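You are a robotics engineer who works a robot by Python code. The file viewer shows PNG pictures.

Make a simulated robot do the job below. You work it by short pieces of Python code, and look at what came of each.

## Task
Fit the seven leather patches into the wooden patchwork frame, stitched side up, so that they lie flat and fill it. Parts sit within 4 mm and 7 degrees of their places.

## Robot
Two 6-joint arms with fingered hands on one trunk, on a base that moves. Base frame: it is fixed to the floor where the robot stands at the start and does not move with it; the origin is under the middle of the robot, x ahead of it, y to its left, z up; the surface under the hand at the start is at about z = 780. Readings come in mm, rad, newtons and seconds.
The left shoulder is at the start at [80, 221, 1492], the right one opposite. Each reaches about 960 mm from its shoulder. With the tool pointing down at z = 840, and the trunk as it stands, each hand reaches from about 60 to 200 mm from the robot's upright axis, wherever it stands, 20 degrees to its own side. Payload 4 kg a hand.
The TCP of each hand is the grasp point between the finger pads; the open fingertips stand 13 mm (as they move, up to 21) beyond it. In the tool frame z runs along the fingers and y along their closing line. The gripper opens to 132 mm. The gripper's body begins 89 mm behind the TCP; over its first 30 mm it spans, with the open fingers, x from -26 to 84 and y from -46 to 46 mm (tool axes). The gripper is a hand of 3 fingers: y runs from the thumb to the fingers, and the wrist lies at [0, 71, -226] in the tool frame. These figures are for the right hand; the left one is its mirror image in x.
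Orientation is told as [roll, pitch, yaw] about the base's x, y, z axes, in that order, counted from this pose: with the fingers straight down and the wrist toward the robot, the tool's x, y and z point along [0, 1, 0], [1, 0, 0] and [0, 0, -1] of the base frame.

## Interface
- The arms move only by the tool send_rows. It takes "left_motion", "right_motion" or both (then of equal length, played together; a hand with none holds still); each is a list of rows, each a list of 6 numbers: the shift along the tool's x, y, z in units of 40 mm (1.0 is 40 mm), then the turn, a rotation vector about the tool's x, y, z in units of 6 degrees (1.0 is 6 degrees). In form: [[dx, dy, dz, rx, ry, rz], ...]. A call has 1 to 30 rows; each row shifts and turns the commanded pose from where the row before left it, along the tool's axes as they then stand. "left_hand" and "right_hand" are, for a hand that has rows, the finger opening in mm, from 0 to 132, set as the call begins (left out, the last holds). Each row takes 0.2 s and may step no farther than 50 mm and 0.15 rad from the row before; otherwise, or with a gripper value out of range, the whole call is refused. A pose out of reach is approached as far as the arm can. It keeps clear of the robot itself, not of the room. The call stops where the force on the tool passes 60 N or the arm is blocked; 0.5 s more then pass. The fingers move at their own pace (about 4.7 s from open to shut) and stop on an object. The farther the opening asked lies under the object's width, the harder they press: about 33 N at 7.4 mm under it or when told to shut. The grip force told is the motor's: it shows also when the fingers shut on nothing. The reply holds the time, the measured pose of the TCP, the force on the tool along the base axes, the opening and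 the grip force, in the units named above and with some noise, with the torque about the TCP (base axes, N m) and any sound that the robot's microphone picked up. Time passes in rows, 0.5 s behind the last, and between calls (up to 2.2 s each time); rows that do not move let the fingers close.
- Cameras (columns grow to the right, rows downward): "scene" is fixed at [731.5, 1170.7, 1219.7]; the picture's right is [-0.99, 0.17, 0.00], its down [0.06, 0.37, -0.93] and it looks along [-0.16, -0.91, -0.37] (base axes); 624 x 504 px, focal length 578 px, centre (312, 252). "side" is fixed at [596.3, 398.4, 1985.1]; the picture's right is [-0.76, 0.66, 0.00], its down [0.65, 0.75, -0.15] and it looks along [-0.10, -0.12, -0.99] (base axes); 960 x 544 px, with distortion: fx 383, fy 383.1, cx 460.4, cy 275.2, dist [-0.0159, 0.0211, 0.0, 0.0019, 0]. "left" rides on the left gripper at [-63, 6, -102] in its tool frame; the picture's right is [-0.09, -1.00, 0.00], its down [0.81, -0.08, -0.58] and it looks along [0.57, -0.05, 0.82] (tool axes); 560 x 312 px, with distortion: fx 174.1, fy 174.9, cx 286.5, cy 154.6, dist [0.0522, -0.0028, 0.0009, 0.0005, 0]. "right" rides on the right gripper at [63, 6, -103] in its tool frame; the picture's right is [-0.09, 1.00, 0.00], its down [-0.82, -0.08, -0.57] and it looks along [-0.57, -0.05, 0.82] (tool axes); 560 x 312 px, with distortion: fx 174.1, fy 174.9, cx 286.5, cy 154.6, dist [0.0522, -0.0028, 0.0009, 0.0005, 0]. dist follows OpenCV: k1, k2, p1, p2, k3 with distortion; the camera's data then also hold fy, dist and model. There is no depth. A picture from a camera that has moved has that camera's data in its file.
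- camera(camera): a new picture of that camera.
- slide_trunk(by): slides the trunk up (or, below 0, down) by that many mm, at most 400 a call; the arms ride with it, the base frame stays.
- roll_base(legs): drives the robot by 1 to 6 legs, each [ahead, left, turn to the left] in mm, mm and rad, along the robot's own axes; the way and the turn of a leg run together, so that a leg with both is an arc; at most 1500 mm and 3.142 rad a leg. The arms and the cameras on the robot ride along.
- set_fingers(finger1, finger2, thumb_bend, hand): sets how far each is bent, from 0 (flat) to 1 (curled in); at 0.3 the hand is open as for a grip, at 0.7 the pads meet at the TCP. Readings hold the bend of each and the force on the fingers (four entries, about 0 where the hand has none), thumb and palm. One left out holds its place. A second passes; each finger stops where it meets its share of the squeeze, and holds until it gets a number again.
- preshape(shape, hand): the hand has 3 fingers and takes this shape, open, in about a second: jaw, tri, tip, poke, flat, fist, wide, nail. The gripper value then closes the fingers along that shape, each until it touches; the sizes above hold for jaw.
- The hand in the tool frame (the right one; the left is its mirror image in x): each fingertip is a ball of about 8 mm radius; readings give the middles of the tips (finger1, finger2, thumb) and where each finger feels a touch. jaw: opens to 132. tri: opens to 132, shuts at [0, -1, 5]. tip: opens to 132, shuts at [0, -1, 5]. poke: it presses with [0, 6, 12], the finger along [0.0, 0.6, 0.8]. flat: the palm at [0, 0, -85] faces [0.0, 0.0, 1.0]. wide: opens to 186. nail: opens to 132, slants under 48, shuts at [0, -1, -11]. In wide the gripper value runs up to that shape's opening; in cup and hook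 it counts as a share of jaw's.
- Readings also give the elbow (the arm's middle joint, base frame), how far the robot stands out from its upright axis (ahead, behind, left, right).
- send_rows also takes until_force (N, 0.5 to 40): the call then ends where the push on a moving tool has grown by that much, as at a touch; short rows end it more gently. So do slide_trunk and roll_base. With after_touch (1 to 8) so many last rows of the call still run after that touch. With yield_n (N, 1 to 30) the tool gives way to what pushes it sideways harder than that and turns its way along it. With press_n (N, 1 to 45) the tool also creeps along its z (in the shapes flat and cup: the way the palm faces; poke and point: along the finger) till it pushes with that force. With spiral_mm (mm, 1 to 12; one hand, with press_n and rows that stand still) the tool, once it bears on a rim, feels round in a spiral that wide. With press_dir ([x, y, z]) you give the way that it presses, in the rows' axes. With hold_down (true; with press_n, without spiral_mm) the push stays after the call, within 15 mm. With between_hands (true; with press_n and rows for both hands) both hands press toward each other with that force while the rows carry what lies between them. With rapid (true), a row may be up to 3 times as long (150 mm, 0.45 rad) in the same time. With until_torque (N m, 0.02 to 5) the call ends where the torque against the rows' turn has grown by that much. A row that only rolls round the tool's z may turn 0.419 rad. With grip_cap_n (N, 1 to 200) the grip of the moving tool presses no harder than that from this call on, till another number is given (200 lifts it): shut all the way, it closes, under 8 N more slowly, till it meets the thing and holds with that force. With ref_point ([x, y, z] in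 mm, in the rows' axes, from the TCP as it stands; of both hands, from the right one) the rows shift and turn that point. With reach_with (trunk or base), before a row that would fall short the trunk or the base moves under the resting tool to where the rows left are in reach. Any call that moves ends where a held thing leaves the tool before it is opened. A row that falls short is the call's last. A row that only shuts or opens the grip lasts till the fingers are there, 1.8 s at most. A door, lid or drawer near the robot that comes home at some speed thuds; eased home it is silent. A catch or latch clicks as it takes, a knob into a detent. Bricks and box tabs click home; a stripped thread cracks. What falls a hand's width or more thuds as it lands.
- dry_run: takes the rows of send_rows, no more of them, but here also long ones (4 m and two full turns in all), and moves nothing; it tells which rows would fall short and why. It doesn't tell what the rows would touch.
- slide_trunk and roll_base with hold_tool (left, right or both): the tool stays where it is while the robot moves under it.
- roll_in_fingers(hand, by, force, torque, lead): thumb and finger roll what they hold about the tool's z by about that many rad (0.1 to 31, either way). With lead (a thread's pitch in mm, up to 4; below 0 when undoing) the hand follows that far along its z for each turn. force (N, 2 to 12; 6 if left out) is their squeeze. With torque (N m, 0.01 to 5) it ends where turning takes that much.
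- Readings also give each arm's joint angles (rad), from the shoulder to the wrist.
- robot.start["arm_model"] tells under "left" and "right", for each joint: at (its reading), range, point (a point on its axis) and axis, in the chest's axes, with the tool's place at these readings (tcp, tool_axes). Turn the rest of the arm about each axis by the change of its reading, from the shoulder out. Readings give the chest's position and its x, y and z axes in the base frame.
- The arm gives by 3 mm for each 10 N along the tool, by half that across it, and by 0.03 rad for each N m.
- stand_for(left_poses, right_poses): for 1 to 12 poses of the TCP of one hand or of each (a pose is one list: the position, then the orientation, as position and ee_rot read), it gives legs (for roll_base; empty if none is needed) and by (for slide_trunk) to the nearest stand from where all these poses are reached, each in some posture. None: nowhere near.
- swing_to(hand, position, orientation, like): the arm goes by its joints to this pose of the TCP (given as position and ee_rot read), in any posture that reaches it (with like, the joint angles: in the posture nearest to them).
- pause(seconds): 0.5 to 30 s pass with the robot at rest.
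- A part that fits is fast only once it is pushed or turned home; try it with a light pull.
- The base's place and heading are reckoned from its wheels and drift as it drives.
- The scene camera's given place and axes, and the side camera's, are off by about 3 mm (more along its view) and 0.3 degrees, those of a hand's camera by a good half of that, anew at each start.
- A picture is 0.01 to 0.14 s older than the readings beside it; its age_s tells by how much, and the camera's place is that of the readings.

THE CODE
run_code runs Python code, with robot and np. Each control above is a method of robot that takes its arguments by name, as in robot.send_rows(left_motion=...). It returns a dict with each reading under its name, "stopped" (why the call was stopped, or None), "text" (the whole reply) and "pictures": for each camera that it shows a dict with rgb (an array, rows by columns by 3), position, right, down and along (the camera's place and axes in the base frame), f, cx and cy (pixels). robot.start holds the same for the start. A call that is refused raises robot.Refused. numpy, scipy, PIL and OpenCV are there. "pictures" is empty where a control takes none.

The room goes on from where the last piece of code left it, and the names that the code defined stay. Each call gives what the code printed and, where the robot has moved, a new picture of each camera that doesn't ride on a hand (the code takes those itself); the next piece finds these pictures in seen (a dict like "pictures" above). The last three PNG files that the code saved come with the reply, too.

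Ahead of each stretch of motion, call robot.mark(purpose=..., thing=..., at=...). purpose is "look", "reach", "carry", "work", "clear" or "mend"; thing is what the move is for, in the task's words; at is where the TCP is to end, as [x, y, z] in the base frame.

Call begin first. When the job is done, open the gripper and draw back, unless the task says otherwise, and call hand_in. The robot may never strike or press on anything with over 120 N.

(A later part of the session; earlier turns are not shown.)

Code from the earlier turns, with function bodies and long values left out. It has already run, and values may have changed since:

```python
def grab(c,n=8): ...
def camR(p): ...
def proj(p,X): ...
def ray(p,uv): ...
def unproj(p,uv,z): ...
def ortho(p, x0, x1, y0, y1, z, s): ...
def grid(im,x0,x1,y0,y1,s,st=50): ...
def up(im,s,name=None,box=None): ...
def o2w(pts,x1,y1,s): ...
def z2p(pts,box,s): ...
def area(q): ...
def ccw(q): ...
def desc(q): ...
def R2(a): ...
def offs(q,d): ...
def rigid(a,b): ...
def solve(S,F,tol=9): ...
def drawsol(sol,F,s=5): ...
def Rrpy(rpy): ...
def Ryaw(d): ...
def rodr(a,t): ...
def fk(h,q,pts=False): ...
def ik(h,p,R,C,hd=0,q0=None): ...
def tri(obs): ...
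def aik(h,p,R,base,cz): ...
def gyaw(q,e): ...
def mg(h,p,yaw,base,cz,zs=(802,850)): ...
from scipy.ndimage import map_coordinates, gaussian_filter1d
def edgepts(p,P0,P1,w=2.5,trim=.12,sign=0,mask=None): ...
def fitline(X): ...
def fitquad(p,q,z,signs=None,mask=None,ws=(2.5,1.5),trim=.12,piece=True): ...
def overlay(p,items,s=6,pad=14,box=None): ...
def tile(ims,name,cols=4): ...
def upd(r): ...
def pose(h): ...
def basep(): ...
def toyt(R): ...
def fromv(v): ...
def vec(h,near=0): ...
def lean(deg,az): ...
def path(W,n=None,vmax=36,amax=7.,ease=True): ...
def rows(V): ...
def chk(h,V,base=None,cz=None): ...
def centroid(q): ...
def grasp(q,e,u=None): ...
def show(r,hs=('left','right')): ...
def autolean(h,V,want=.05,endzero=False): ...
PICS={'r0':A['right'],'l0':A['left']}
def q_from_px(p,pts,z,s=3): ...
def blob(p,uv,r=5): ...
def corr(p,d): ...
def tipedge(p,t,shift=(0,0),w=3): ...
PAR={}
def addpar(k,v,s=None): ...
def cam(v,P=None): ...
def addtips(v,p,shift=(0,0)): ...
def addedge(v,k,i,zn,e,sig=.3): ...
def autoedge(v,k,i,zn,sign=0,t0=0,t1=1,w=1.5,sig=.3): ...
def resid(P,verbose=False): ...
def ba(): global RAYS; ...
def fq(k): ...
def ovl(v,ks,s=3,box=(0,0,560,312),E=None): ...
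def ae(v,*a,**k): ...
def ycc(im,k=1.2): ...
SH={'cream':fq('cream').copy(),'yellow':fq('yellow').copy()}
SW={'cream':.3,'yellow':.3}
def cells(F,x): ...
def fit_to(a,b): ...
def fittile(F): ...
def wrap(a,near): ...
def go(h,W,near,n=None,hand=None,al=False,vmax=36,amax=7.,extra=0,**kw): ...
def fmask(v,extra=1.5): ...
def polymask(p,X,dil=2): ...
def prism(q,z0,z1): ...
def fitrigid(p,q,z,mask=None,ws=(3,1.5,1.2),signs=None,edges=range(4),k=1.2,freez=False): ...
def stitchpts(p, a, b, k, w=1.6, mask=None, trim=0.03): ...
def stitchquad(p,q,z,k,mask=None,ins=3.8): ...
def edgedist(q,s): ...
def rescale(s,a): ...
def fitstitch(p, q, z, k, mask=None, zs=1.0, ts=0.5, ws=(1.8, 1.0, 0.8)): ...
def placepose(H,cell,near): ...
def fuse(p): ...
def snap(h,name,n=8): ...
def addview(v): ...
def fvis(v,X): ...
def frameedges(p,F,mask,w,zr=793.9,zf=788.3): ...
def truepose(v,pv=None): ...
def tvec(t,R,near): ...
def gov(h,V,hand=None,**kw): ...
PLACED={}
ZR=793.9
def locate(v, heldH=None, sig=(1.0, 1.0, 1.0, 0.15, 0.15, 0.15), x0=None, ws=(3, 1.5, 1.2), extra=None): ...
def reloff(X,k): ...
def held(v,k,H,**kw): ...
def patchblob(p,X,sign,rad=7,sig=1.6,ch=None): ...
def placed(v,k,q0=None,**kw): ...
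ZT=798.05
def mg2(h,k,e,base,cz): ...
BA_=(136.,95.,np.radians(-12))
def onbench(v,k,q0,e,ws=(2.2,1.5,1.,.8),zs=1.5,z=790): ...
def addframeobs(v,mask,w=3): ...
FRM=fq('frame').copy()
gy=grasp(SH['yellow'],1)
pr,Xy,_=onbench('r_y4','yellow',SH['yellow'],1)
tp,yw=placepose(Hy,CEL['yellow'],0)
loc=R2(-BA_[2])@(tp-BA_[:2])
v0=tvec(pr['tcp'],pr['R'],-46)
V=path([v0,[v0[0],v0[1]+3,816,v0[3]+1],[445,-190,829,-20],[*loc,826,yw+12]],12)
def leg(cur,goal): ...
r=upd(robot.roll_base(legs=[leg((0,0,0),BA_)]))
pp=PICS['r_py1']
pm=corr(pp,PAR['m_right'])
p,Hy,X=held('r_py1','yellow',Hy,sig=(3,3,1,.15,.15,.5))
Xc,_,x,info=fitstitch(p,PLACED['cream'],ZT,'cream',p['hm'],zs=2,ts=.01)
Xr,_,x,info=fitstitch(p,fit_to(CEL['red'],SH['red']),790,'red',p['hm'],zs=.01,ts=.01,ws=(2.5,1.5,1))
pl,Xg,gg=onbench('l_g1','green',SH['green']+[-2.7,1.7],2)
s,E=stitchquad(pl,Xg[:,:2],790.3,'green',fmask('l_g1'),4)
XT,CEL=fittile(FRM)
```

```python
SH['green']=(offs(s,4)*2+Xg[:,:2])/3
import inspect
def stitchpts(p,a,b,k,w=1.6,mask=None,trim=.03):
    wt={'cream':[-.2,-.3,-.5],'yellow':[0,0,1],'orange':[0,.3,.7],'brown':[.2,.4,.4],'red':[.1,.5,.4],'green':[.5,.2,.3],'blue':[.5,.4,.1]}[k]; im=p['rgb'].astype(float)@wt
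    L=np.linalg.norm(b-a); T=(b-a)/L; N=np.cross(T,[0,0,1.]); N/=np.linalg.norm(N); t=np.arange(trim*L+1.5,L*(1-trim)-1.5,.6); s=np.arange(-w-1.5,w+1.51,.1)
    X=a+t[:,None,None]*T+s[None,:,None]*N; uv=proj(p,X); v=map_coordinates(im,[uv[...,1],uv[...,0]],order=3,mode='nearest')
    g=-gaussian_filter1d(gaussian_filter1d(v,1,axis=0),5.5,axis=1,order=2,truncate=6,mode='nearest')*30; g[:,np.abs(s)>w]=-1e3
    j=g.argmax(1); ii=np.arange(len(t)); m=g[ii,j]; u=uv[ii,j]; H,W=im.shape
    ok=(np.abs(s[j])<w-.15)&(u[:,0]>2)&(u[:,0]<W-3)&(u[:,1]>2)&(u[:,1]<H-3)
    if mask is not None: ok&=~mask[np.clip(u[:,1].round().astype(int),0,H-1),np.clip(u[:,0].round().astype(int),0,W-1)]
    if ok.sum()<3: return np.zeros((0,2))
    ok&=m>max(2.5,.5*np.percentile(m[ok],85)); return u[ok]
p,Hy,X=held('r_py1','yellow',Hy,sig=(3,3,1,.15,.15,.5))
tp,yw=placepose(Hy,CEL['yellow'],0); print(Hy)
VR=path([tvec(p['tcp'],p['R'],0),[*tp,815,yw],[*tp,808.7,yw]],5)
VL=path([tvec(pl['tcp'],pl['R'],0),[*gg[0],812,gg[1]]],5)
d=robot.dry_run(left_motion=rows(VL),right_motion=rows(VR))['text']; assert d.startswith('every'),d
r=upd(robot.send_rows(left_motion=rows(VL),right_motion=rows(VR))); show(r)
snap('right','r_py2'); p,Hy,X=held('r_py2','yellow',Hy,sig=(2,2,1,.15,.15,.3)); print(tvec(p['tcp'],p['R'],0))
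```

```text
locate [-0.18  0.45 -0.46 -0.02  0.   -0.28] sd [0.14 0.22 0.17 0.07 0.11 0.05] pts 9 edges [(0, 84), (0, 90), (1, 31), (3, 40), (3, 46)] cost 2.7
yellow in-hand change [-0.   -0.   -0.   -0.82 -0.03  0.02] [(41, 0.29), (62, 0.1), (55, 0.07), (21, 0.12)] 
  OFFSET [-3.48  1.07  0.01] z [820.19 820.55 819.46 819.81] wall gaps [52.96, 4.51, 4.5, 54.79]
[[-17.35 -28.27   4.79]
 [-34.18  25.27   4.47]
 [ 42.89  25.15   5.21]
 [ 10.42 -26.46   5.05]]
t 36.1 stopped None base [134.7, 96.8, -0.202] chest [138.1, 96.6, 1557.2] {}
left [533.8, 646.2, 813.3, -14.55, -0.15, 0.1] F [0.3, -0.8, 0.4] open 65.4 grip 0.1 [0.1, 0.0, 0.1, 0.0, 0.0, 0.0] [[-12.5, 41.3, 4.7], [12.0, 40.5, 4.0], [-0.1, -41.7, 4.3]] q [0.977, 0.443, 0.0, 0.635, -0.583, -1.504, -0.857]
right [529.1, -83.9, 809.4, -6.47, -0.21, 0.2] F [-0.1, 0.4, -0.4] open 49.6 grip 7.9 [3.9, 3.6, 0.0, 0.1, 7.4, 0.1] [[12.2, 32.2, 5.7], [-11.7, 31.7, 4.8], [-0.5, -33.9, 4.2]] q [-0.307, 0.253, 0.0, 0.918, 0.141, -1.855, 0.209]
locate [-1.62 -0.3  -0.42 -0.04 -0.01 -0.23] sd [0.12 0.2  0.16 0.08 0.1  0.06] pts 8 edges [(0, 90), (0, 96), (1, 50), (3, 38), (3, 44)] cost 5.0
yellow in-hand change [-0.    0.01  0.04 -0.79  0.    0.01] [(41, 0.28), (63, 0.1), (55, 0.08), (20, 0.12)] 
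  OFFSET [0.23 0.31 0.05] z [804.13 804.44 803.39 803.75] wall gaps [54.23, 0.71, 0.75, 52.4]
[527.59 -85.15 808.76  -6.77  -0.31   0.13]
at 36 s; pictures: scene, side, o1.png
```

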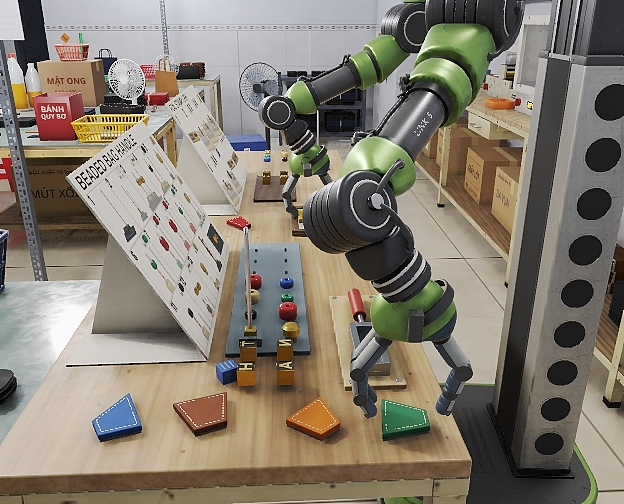

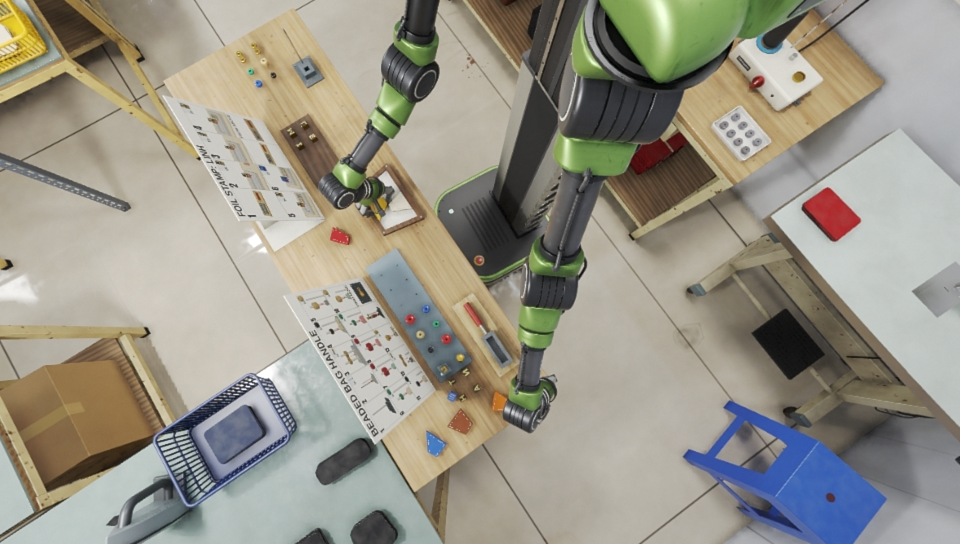

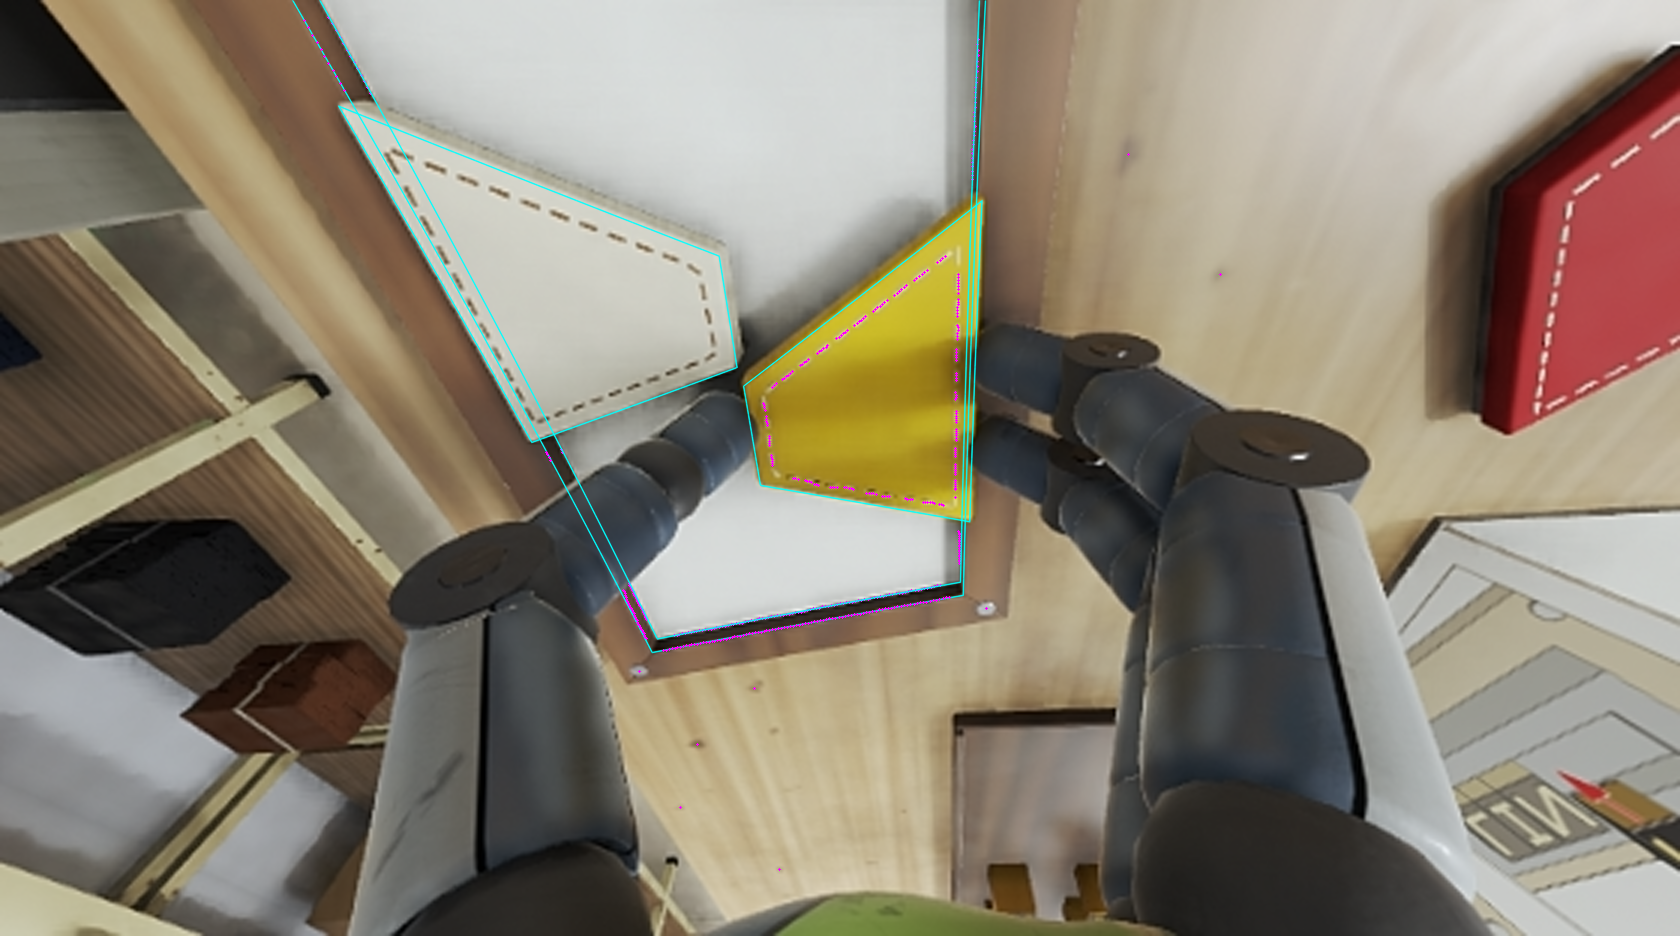

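```python
robot.mark(purpose='clear',thing='yellow leather patch',at=[527.6,-85.2,808.8])
r=upd(robot.send_rows(right_motion=[[0]*6],right_hand=59)); show(r,('right',))
snap('left','l_g2'); pl,Xg,gg=onbench('l_g2','green',SH['green'],2); print(tvec(pl['tcp'],pl['R'],0))
snap('right','r_py3'); p=placed('r_py3','yellow',sig=(2,2,1,.15,.15,.3))
```

```text
t 37.2 stopped None base [134.7, 96.8, -0.202] chest [138.2, 96.6, 1557.2] {}
right [529.4, -83.8, 809.5, -6.47, -0.21, 0.2] F [0.1, -0.7, 0.9] open 58.0 grip 0.0 [0.2, 0.0, 0.0, 0.1, 0.1, 0.0] [[13.0, 36.6, 4.4], [-11.9, 37.7, 5.1], [0.0, -38.2, 4.0]] q [-0.307, 0.253, 0.0, 0.918, 0.141, -1.855, 0.209]
green shift [ 0.54 -0.26  1.38  0.19 -0.06  0.22] [(21, 0.15), (48, 0.09), (55, 0.03), (49, 0.15)] grasp (array([532.81, 646.39]), np.float64(-14.82407315477202), 53.32574077272717)
[533.28 646.92 813.44 -14.37  -0.12   0.1 ]
locate [-1.63 -0.42 -0.58 -0.   -0.03 -0.23] sd [0.12 0.2  0.16 0.08 0.1  0.06] pts 8 edges [(0, 90), (0, 97), (1, 52), (3, 40), (3, 45)] cost 4.3
yellow free fit: z [798.96 797.88 797.24 798.69] off [ 0.1   0.52 -0.64] [(40, 0.18), (68, 0.2), (57, 0.12), (21, 0.19)]
yellow flat fit: OFFSET [-0.    0.42 -0.46] [(35, 0.21), (69, 0.2), (56, 0.1), (22, 0.23)]
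at 37 s; pictures: scene, side
```

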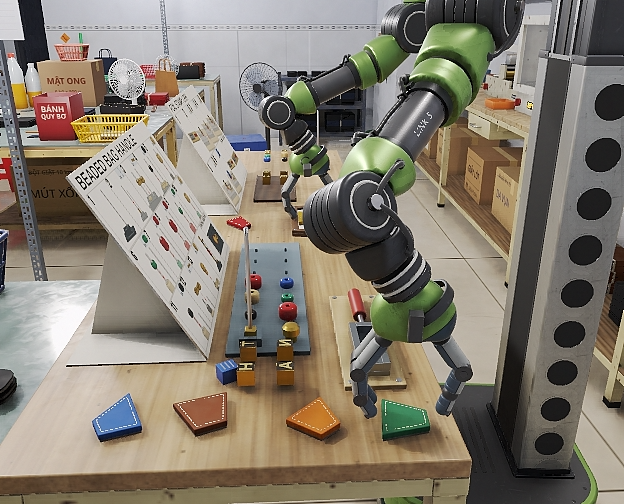

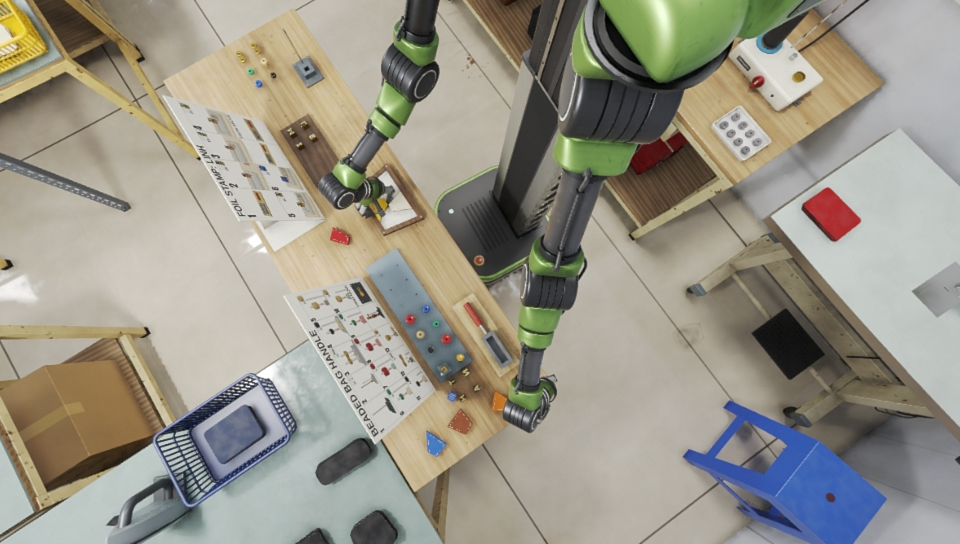

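```python
def relgrasp(p,X,g,near,zg=794.7):
    v=tvec(p['tcp'],p['R'],near); dz=X[:,2].mean()-790; y=wrap(g[1],near); return [v,[*g[0],zg+9+dz,y],[*g[0],zg+dz,y]]
def pad(V,n,front=False): 
    k=n+1-len(V); return np.r_[np.tile(V[0],(k,1)),V] if front else np.r_[V,np.tile(V[-1],(k,1))]
def both(VL,VR,**kw):
    a=dict(left_motion=rows(VL),right_motion=rows(VR)); d=robot.dry_run(**a)['text']
    if not d.startswith('every'): chk('left',VL);chk('right',VR); print(d); raise RuntimeError('reach')
    r=upd(robot.send_rows(**a,**kw)); show(r); print('touch',r.get('left_touch'),r.get('right_touch'))
    ex=[l for l in r['text'].split('\n') if not l.startswith(('left','right','time_s','trunk t','robot x','stands','chest'))]
    if ex: print(ex)
    return r
def redgrasp(q):
    y=gyaw(q,0)+5.5; d=np.array([np.cos(np.radians(y)),np.sin(np.radians(y))]); c=centroid(q); ts=[np.linalg.solve(np.c_[d,q[i]-q[i+1]],q[i]-c)[0] for i in(0,2)]
    return c+d*np.mean(ts),y,ts[0]-ts[1]
gr=redgrasp(SH['red']); print(gr)
v0=tvec(p['tcp'],p['R'],0)
VR=path([v0,[v0[0]+2,v0[1],828,v0[3]-3],[610,-80,848,-95],[gr[0][0]-4,gr[0][1]+2,830,gr[1]+2],[*gr[0],812,gr[1]]],24); chk('right',VR)
VL=pad(path(relgrasp(pl,Xg,gg,0),6),24,True)
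robot.mark(purpose='reach',thing='red leather patch (right hand), green leather patch (left hand)',at=[float(gr[0][0]),float(gr[0][1]),795.])
r=both(VL,VR,right_hand=47)
snap('left','l_g3'); pl,Xg,gg=onbench('l_g3','green',Xg[:,:2],2); print((Xg-pl['tcp'])@pl['R'])
snap('right','r_r1'); pr,Xr,_=onbench('r_r1','red',SH['red'],0); print(tvec(pr['tcp'],pr['R'],-156),redgrasp(Xr[:,:2]))
```

```text
(array([690.3 , -92.98]), np.float64(-155.89269178404305), np.float64(35.029383850998855))
right 24 margin 0.14 0.11 0.08 0.09 0.11 0.13 0.17 0.21 0.26 0.32 0.38 0.45 0.52 0.59 0.67 0.75 0.79 0.78 0.77 0.75 0.69 0.60 0.52 0.45 0.42
t 42.9 stopped None base [134.7, 96.8, -0.202] chest [137.2, 95.4, 1555.7] {}
left [533.9, 646.2, 794.3, -15.13, 0.11, -0.27] F [1.0, -2.5, 6.5] open 65.4 grip 0.1 [4.9, 0.5, 0.0, 0.0, 1.4, 0.0] [[-11.9, 39.9, 4.7], [12.0, 40.5, 4.0], [-0.1, -41.7, 4.3]] q [0.977, 0.527, 0.0, 0.419, -0.595, -1.382, -0.791]
right [691.7, -93.9, 811.0, -155.56, 0.16, 0.07] F [-0.2, -0.7, -0.3] open 47.2 grip 0.1 [0.0, 0.0, 0.1, 0.0, 0.0, 0.1] [[12.1, 31.9, 4.9], [-11.9, 32.4, 5.5], [0.7, -31.6, 4.5]] q [-0.234, 0.347, 0.0, 0.787, 0.515, -0.534, 2.381]
touch [[-12.1, 42.3, 13.7], [10.5, 42.2, 13.4], [-0.8, -46.0, 14.1]] None
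green shift [-0.41  0.01  0.71  0.14 -0.54 -0.36] [(21, 0.13), (48, 0.07), (58, 0.14), (45, 0.14)] grasp (array([532.4 , 646.42]), np.float64(-15.183563979739587), 53.323777337623696)
[[ 13.26 -28.58   4.13]
 [-15.95 -26.36   4.19]
 [-32.81  25.75   4.02]
 [ 32.94  25.81   3.85]]
red shift [ 0.7   2.21 -0.6   0.03  0.02  0.36] [(58, 0.11), (36, 0.02), (59, 0.09), (16, 0.07)] grasp (array([691.25, -90.74]), np.float64(-161.03044102556896), 35.35446779430096)
[ 691.69  -93.39  811.02 -155.59    0.13    0.06] (array([691.  , -90.77]), np.float64(-155.53044102556896), np.float64(35.02938388704873))
at 43 s; pictures: scene, side, o1.png
```

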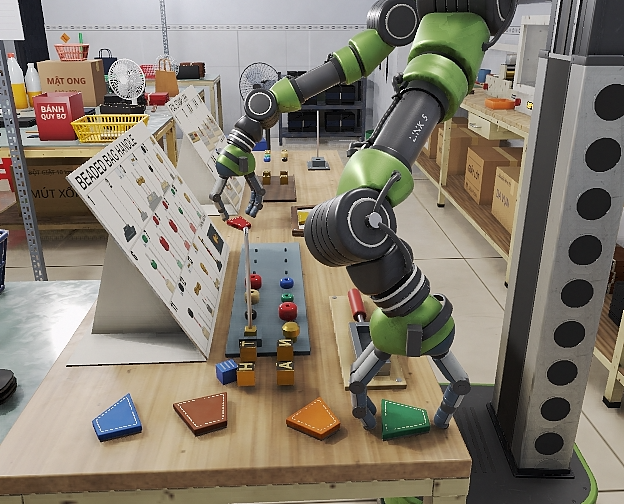

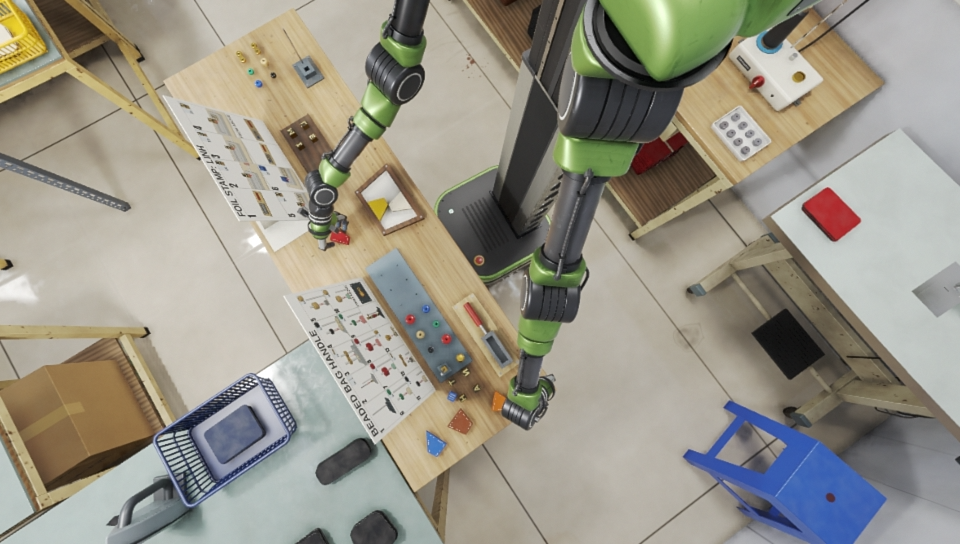

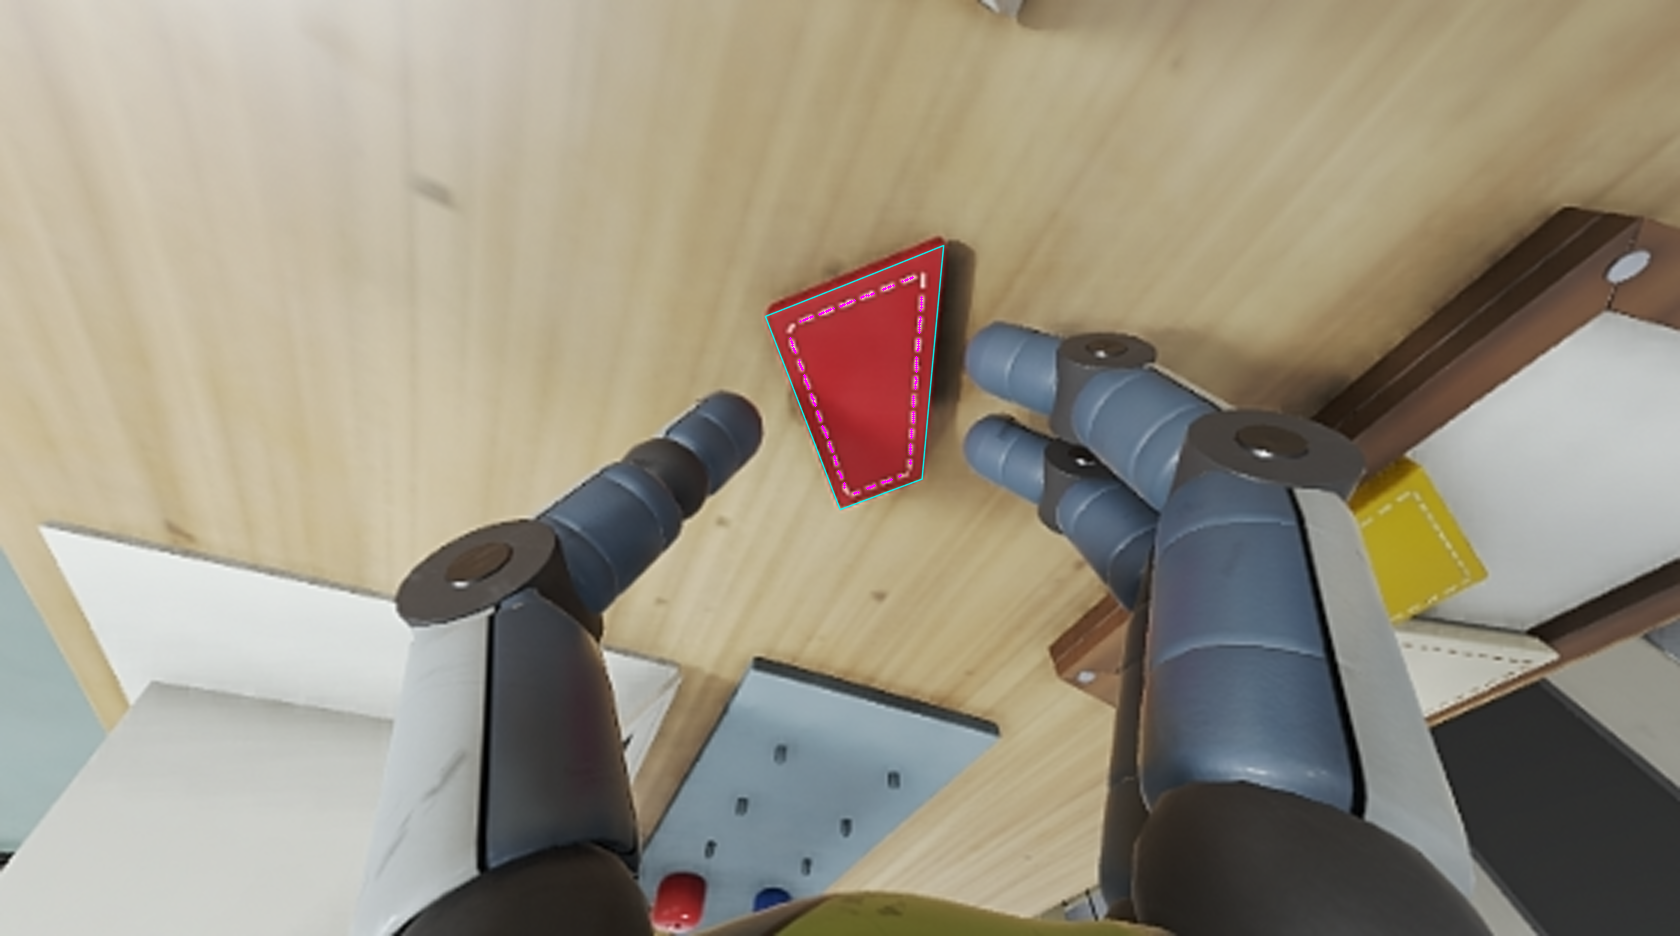

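```python
pr=locate('r_r1',None,sig=(2,2,1,.15,.15,.3))
s,E=stitchquad(pr,SH['red'],790.3,'red',pr['fm'],4); print(desc(offs(s,4))[:2],desc(SH['red'])[:2]); SH['red']=offs(s,4); SW['red']=.3
gr=redgrasp(SH['red']); print(gr,tvec(pr['tcp'],pr['R'],-156))
VR=path([tvec(pr['tcp'],pr['R'],-156),[*gr[0],804,gr[1]],[*gr[0],795.2,gr[1]]],5)
v=tvec(pl['tcp'],pl['R'],0); VL=pad(np.array([v,v+[0,0,2.6,0,0,0]]),5)
r=both(VL,VR,left_hand=0,grip_cap_n=8)
snap('left','l_g4'); pl,Xg,gg=onbench('l_g4','green',Xg[:,:2],2); Hg=(Xg-pl['tcp'])@pl['R']; print(Hg)
snap('right','r_r2'); pr,Xr,_=onbench('r_r2','red',SH['red'],0); print((Xr-pr['tcp'])@pr['R'])
```

```text
locate [-2.15 -1.08  0.35  0.08  0.03 -0.36] sd [0.27 0.3  0.24 0.11 0.07 0.1 ] pts 6 edges [(0, 21), (1, 42), (3, 35), (3, 29)] cost 6.4
(array([64.2 , 43.99, 62.48, 27.05]), array([116.32,  68.69,  95.78,  79.21])) (array([64.24, 44.1 , 62.3 , 26.99]), array([115.79,  68.74,  95.63,  79.84]))
(array([688.86, -91.89]), np.float64(-155.87016248542218), np.float64(34.9421316113299)) [ 689.53  -94.47  811.37 -155.94    0.22    0.09]
t 44.3 stopped None base [134.7, 96.8, -0.202] chest [138.3, 95.6, 1556.2] {}
left [534.6, 645.6, 794.9, -15.01, 0.24, -0.0] F [0.3, 0.2, -0.2] open 50.1 grip 8.3 [3.5, 3.6, 0.0, 0.0, 7.0, 0.0] [[-12.3, 33.1, 5.8], [12.4, 32.0, 4.7], [0.0, -33.0, 4.6]] q [0.974, 0.503, 0.0, 0.473, -0.593, -1.41, -0.801]
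right [690.8, -89.7, 794.3, -155.73, 0.15, -0.19] F [-0.1, 0.8, 1.3] open 47.2 grip 0.0 [0.7, 0.7, 0.1, 0.1, 0.0, 0.0] [[11.6, 31.1, 5.3], [-11.9, 32.4, 5.5], [0.7, -31.6, 4.5]] q [-0.244, 0.386, 0.0, 0.667, 0.586, -0.454, 2.302]
touch [[-11.9, 27.0, 4.7], [11.2, 26.8, 5.7], [0.7, -27.3, 3.8]] [[12.3, 32.4, 14.5], [-12.4, 33.0, 14.5], None]
green shift [ 1.2  -0.69  0.51  0.37 -0.01  0.14] [(23, 0.14), (48, 0.09), (49, 0.12), (46, 0.16)] grasp (array([533.6 , 645.72]), np.float64(-15.04402093783485), 53.32570557473379)
[[ 13.39 -27.66   5.01]
 [-15.81 -25.43   5.1 ]
 [-32.64  26.69   5.25]
 [ 33.1   26.72   5.05]]
red shift [-0.63 -1.13 -0.41 -0.   -0.02 -0.01] [(60, 0.13), (32, 0.1), None, (15, 0.07)] grasp (array([688.48, -93.  ]), np.float64(-161.38382984217742), 35.26290992198151)
[[-26.29  18.65   5.  ]
 [ 37.6   24.97   4.95]
 [ 25.72 -17.38   5.09]
 [-35.83  -6.66   5.08]]
at 44 s; pictures: scene, side, o1.png
```

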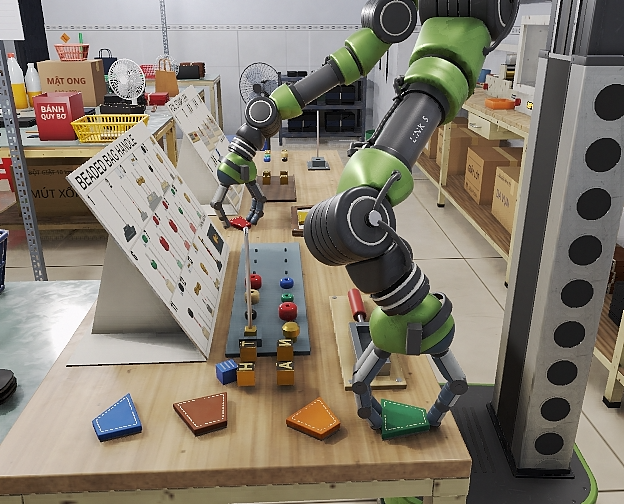

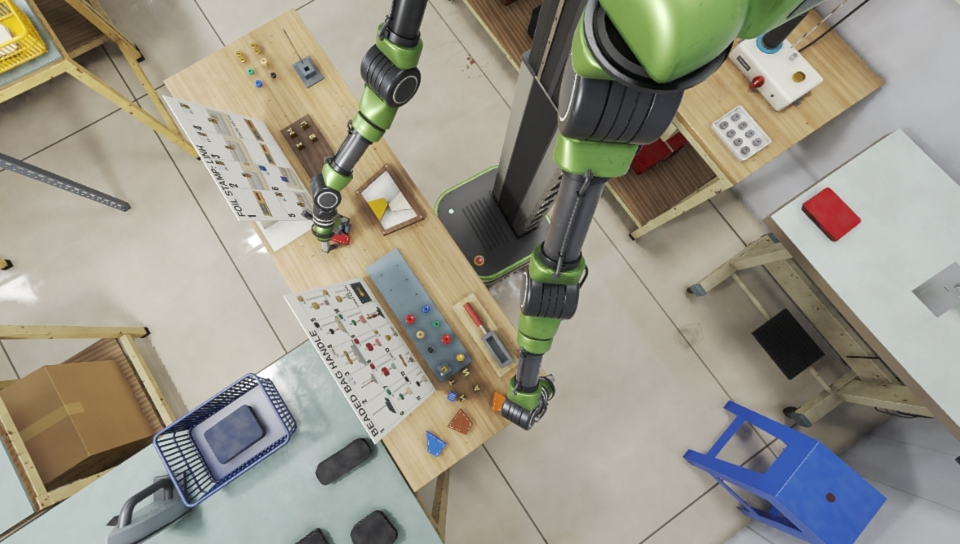

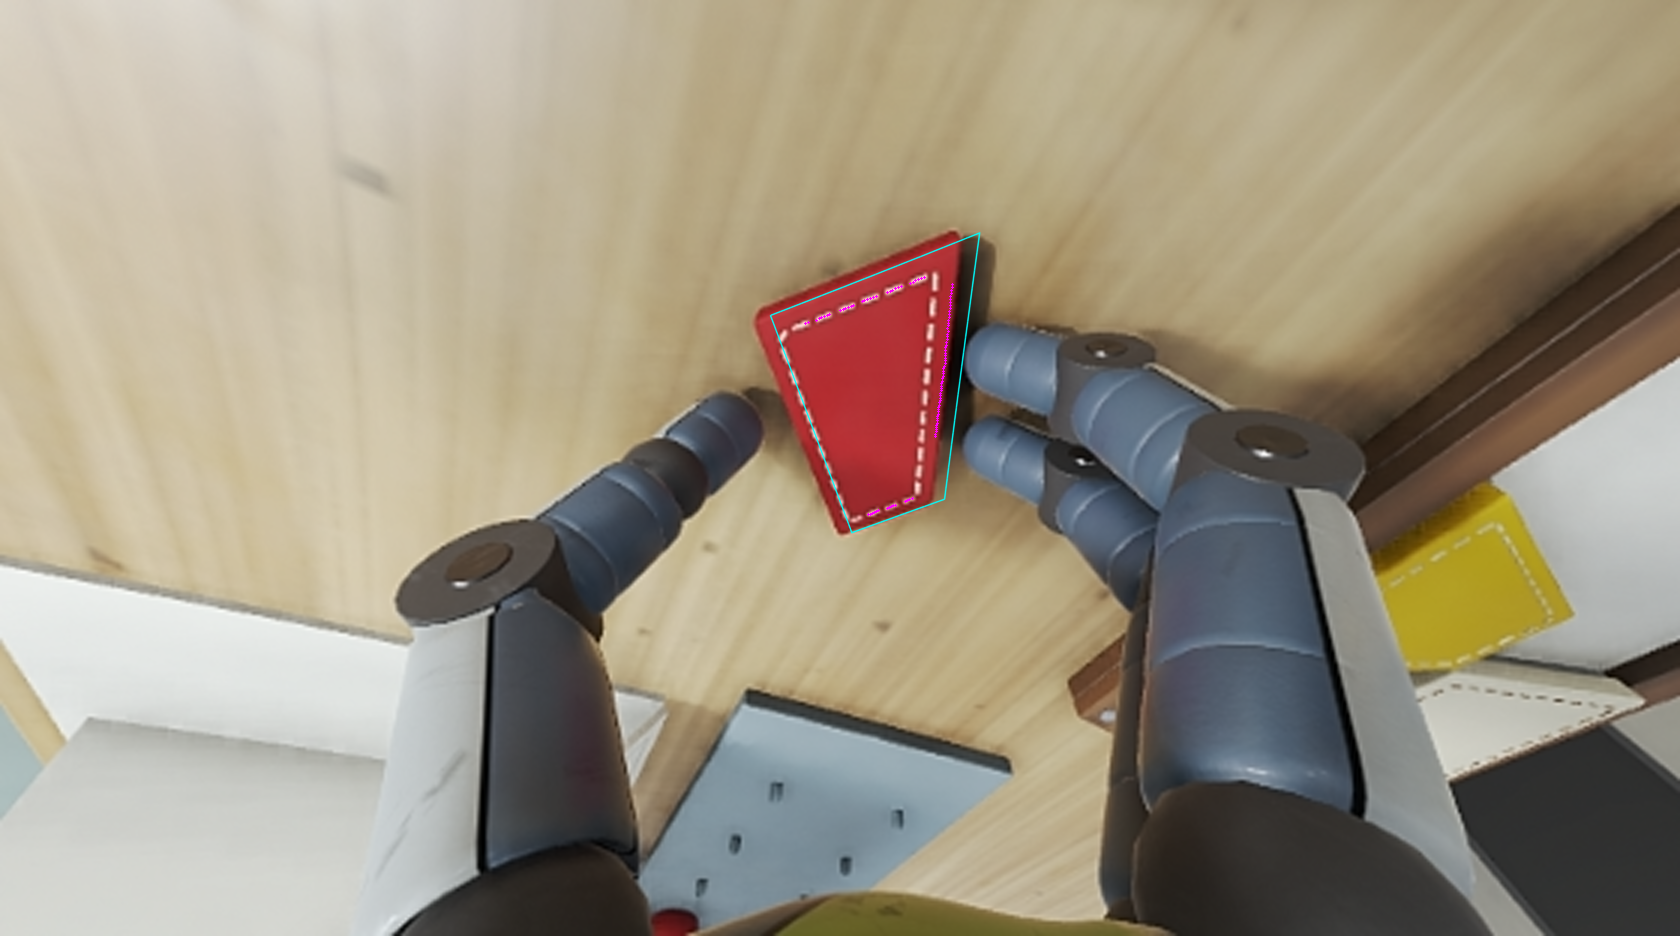

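```python
WTS={'cream':[-.2,-.3,-.5],'yellow':[0,0,1],'orange':[0,.3,.7],'brown':[.2,.4,.4],'red':[.1,.5,.4],'green':[.5,.2,.3],'blue':[.5,.4,.1]}
def coarse(p,q,z,k,mask,rng=5,ang=(0,)):
    im=p['rgb'].astype(float)@WTS[k]; c=centroid(q); t=np.linspace(.1,.9,16)[:,None]
    def ring(d): s=offs(q,-d)-c; return np.vstack([s[i]+(s[(i+1)%4]-s[i])*t for i in range(4)])
    Rg=np.array([ring(d) for d in(2.4,4,5.6)]); g=np.arange(-rng,rng+.1,.5); D=np.stack(np.meshgrid(g,g),-1).reshape(-1,2); best=(-1e9,)
    for a in ang:
        P=(Rg@R2(np.radians(a)).T+c)[None]+D[:,None,None]; uv=proj(p,np.concatenate([P,np.full(P.shape[:-1]+(1,),z)],-1)); v=map_coordinates(im,[uv[...,1],uv[...,0]],order=1,mode='nearest')
        ok=1 if mask is None else ~map_coordinates(mask,[uv[:,1,:,1],uv[:,1,:,0]],order=0,mode='nearest')
        sc=(np.clip(v[:,1]-np.maximum(v[:,0],v[:,2]),-3,40)*ok).mean(1); i=sc.argmax()
        if sc[i]>best[0]: best=(sc[i],a,D[i])
    return (q-c)@R2(np.radians(best[1])).T+c+best[2]
def onbench(v,k,q0,e,zs=1.5,z=790,ang=(-6,-4,-2,0,2,4,6),rng=6):
    pp=PICS[v]; p=corr(pp,PAR['m_'+pp['h']]); m=fmask(v); q1=coarse(p,fit_to(SH[k],q0),z,k,m,rng,ang)
    X,E,x,info=fitstitch(p,q1,z,k,m,zs=zs,ts=.15); g=grasp(X[:,:2],e); print(k,'shift',X[:,:2].mean(0)-q0.mean(0),'dz',round(x[2],2),info,'grasp',g[:3])
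    tile([overlay(p,[(X,0,E)],3,box=(0,0,560,312))],'o1.png'); return p,X,g
r=upd(robot.send_rows(right_motion=[[0,0,-.7/40,0,0,0],[0]*6,[0]*6,[0]*6],right_hand=0,grip_cap_n=8)); show(r); print(r.get('right_touch'))
snap('right','r_r3'); pr,Xr,_=onbench('r_r3','red',SH['red'],0); Hr=(Xr-pr['tcp'])@pr['R']; print(Hr)
```

```text
t 46.1 stopped None base [134.7, 96.8, -0.202] chest [138.5, 95.3, 1556.2] {}
left [534.7, 645.4, 794.8, -15.01, 0.24, -0.0] F [0.0, -0.3, 0.1] open 49.8 grip 7.5 [3.7, 3.9, 0.1, 0.0, 7.6, 0.0] [[-12.3, 33.1, 5.8], [12.4, 32.0, 4.7], [0.0, -33.0, 4.6]] q [0.974, 0.503, 0.0, 0.473, -0.593, -1.41, -0.801]
right [689.9, -90.1, 794.8, -155.62, 0.04, -0.23] F [-0.3, 0.9, -0.6] open 32.8 grip 7.6 [3.8, 3.1, 0.0, 0.0, 7.0, 0.0] [[12.2, 24.8, 4.5], [-11.7, 24.1, 4.6], [-0.2, -23.7, 2.6]] q [-0.243, 0.386, 0.0, 0.668, 0.588, -0.456, 2.3]
[[13.0, 18.8, 4.7], [-10.8, 18.5, 4.7], [0.8, -16.5, 4.5]]
red shift [1.97 0.47] dz 0.5 [(60, 0.11), (35, 0.1), (58, 0.09), (20, 0.14)] grasp (array([691.12, -91.35]), np.float64(-160.17436019368623), 35.26289458266144)
[[-27.26  15.11   3.95]
 [ 36.74  20.19   3.95]
 [ 24.04 -21.93   4.03]
 [-37.3  -10.     4.  ]]
at 46 s; pictures: scene, side, o1.png
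```

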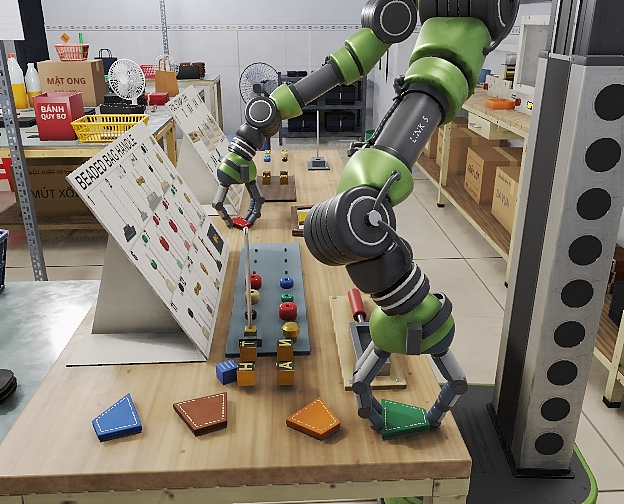

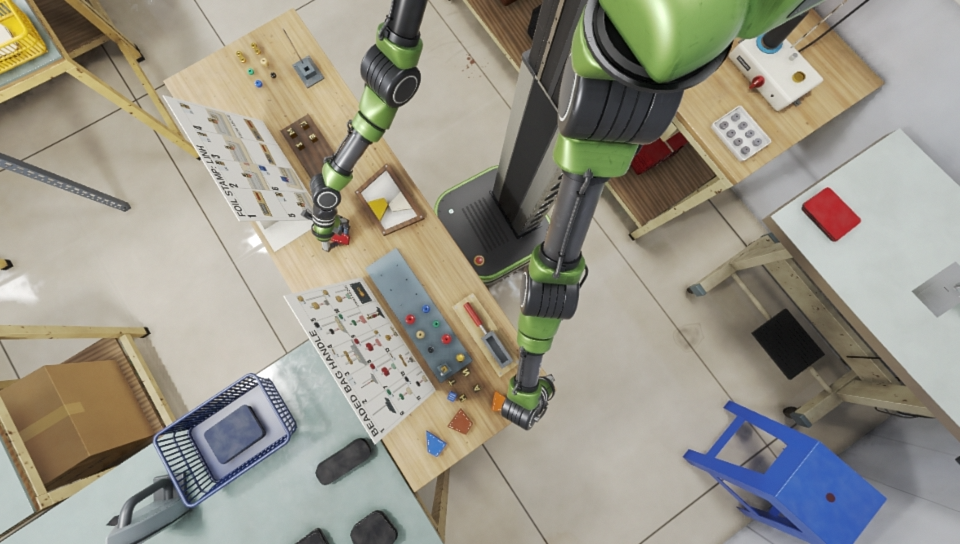

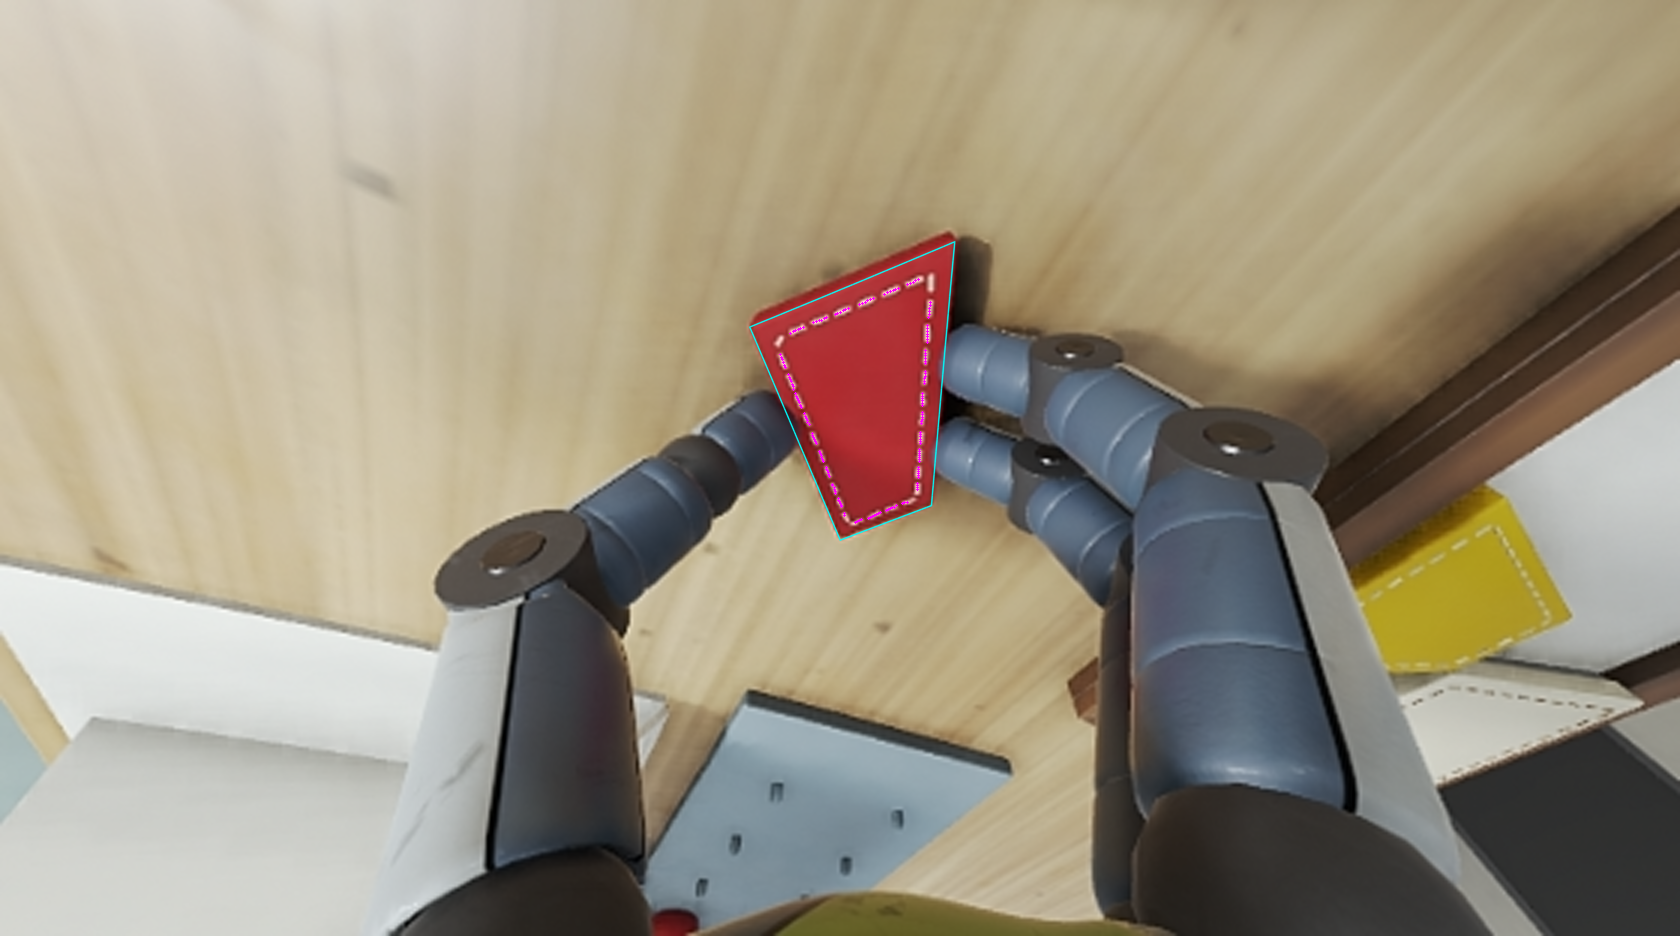

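```python
XT,CEL=fittile(FRM)
for k in PLACED: print(k,reloff(PLACED[k],k))
tp,yw=placepose(Hr,CEL['red'],-120); print(tp,yw)
v0=tvec(pr['tcp'],pr['R'],-156); v0[:2]=[688.9,-91.9]
VR=path([v0,[v0[0]-4,v0[1]+1,817,v0[3]],[585,-48,838,-138],[tp[0]+4,tp[1]-1,828,yw],[*tp,818,yw]],14)
v1=tvec(pl['tcp'],pl['R'],0)
VL=autolean('left',path([v1,[v1[0],v1[1]-3,826,v1[3]],[540,590,843,-14],[552,290,840,-12]],14),.04); chk('left',VL);chk('right',VR)
robot.mark(purpose='carry',thing='red leather patch (right hand), green leather patch (left hand)',at=[float(tp[0]),float(tp[1]),813.])
r=both(VL,VR)
snap('right','r_pr1'); p,Hr,X=held('r_pr1','red',Hr,sig=(2,2,1,.15,.15,.3),x0=[-1,-.3,0,0,0,-.25]); print(tvec(p['tcp'],p['R'],-120),Hr)
```

```text
gaps [0.02, 0.92] {'blue': 0.7, 'yellow': 0.1, 'brown': 0.4, 'red': 0.2, 'cream': 0.2, 'green': 0.1, 'orange': 0.2}
cream [-0.18 -0.07 -0.04]
yellow [ 0.03  0.44 -0.45]
[483.09  -8.45] -118.05971742819713
lean [0.   0.   0.   0.   0.   0.   0.   0.25 1.75 3.   4.   4.75 5.25 5.5  5.5 ]
left 14 margin 0.21 0.30 0.42 0.32 0.25 0.20 0.15 0.11 0.09 0.08 0.06 0.05 0.05 0.05 0.05
right 14 margin 0.35 0.38 0.44 0.51 0.56 0.61 0.65 0.68 0.71 0.74 0.77 0.79 0.79 0.77 0.76
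t 49.5 stopped None base [134.7, 96.8, -0.202] chest [137.5, 96.0, 1557.4] {}
left [549.9, 289.5, 841.0, -12.26, -0.04, -5.56] F [-0.7, 0.5, 0.2] open 49.8 grip 8.0 [3.8, 3.9, 0.1, 0.0, 7.7, 0.1] [[-12.3, 33.1, 5.8], [12.4, 32.0, 4.7], [0.0, -33.0, 4.6]] q [0.145, -0.07, 0.0, 1.436, -0.112, -1.958, -0.157]
right [484.8, -9.2, 819.5, -118.03, 0.32, 0.48] F [-0.1, 0.0, 0.2] open 32.7 grip 7.9 [3.8, 3.0, 0.0, 0.0, 6.9, 0.0] [[12.2, 24.8, 4.5], [-11.7, 24.1, 4.6], [-0.2, -23.7, 2.6]] q [-0.429, -0.171, 0.0, 1.449, 0.677, -0.901, 1.957]
touch [[-11.9, 26.8, 4.8], [11.1, 26.6, 5.3], [0.8, -26.8, 4.1]] [[12.4, 18.7, 5.4], [-10.6, 16.9, 4.9], [1.0, -16.4, 3.9]]
locate [-1.98 -0.54 -0.22 -0.06 -0.01 -0.2 ] sd [0.42 0.35 0.65 0.13 0.15 0.11] pts 2 edges [(2, 63), (3, 90), (3, 87)] cost 2.3
red in-hand change [ 0.11 -0.08  0.13  0.2  -0.1  -0.06] [(60, 0.11), (36, 0.11), (60, 0.06), (20, 0.09)] 
  OFFSET [-0.44 -0.76 -0.18] z [815.31 815.29 815.45 815.41] wall gaps [0.59, 45.65, 1.87, 0.45]
[ 482.57   -9.15  819.21 -118.18    0.26    0.42] [[-27.13  15.1    4.13]
 [ 36.86  20.24   3.6 ]
 [ 24.2  -21.89   3.56]
 [-37.15 -10.03   4.12]]
at 50 s; pictures: scene, side, o1.png
```

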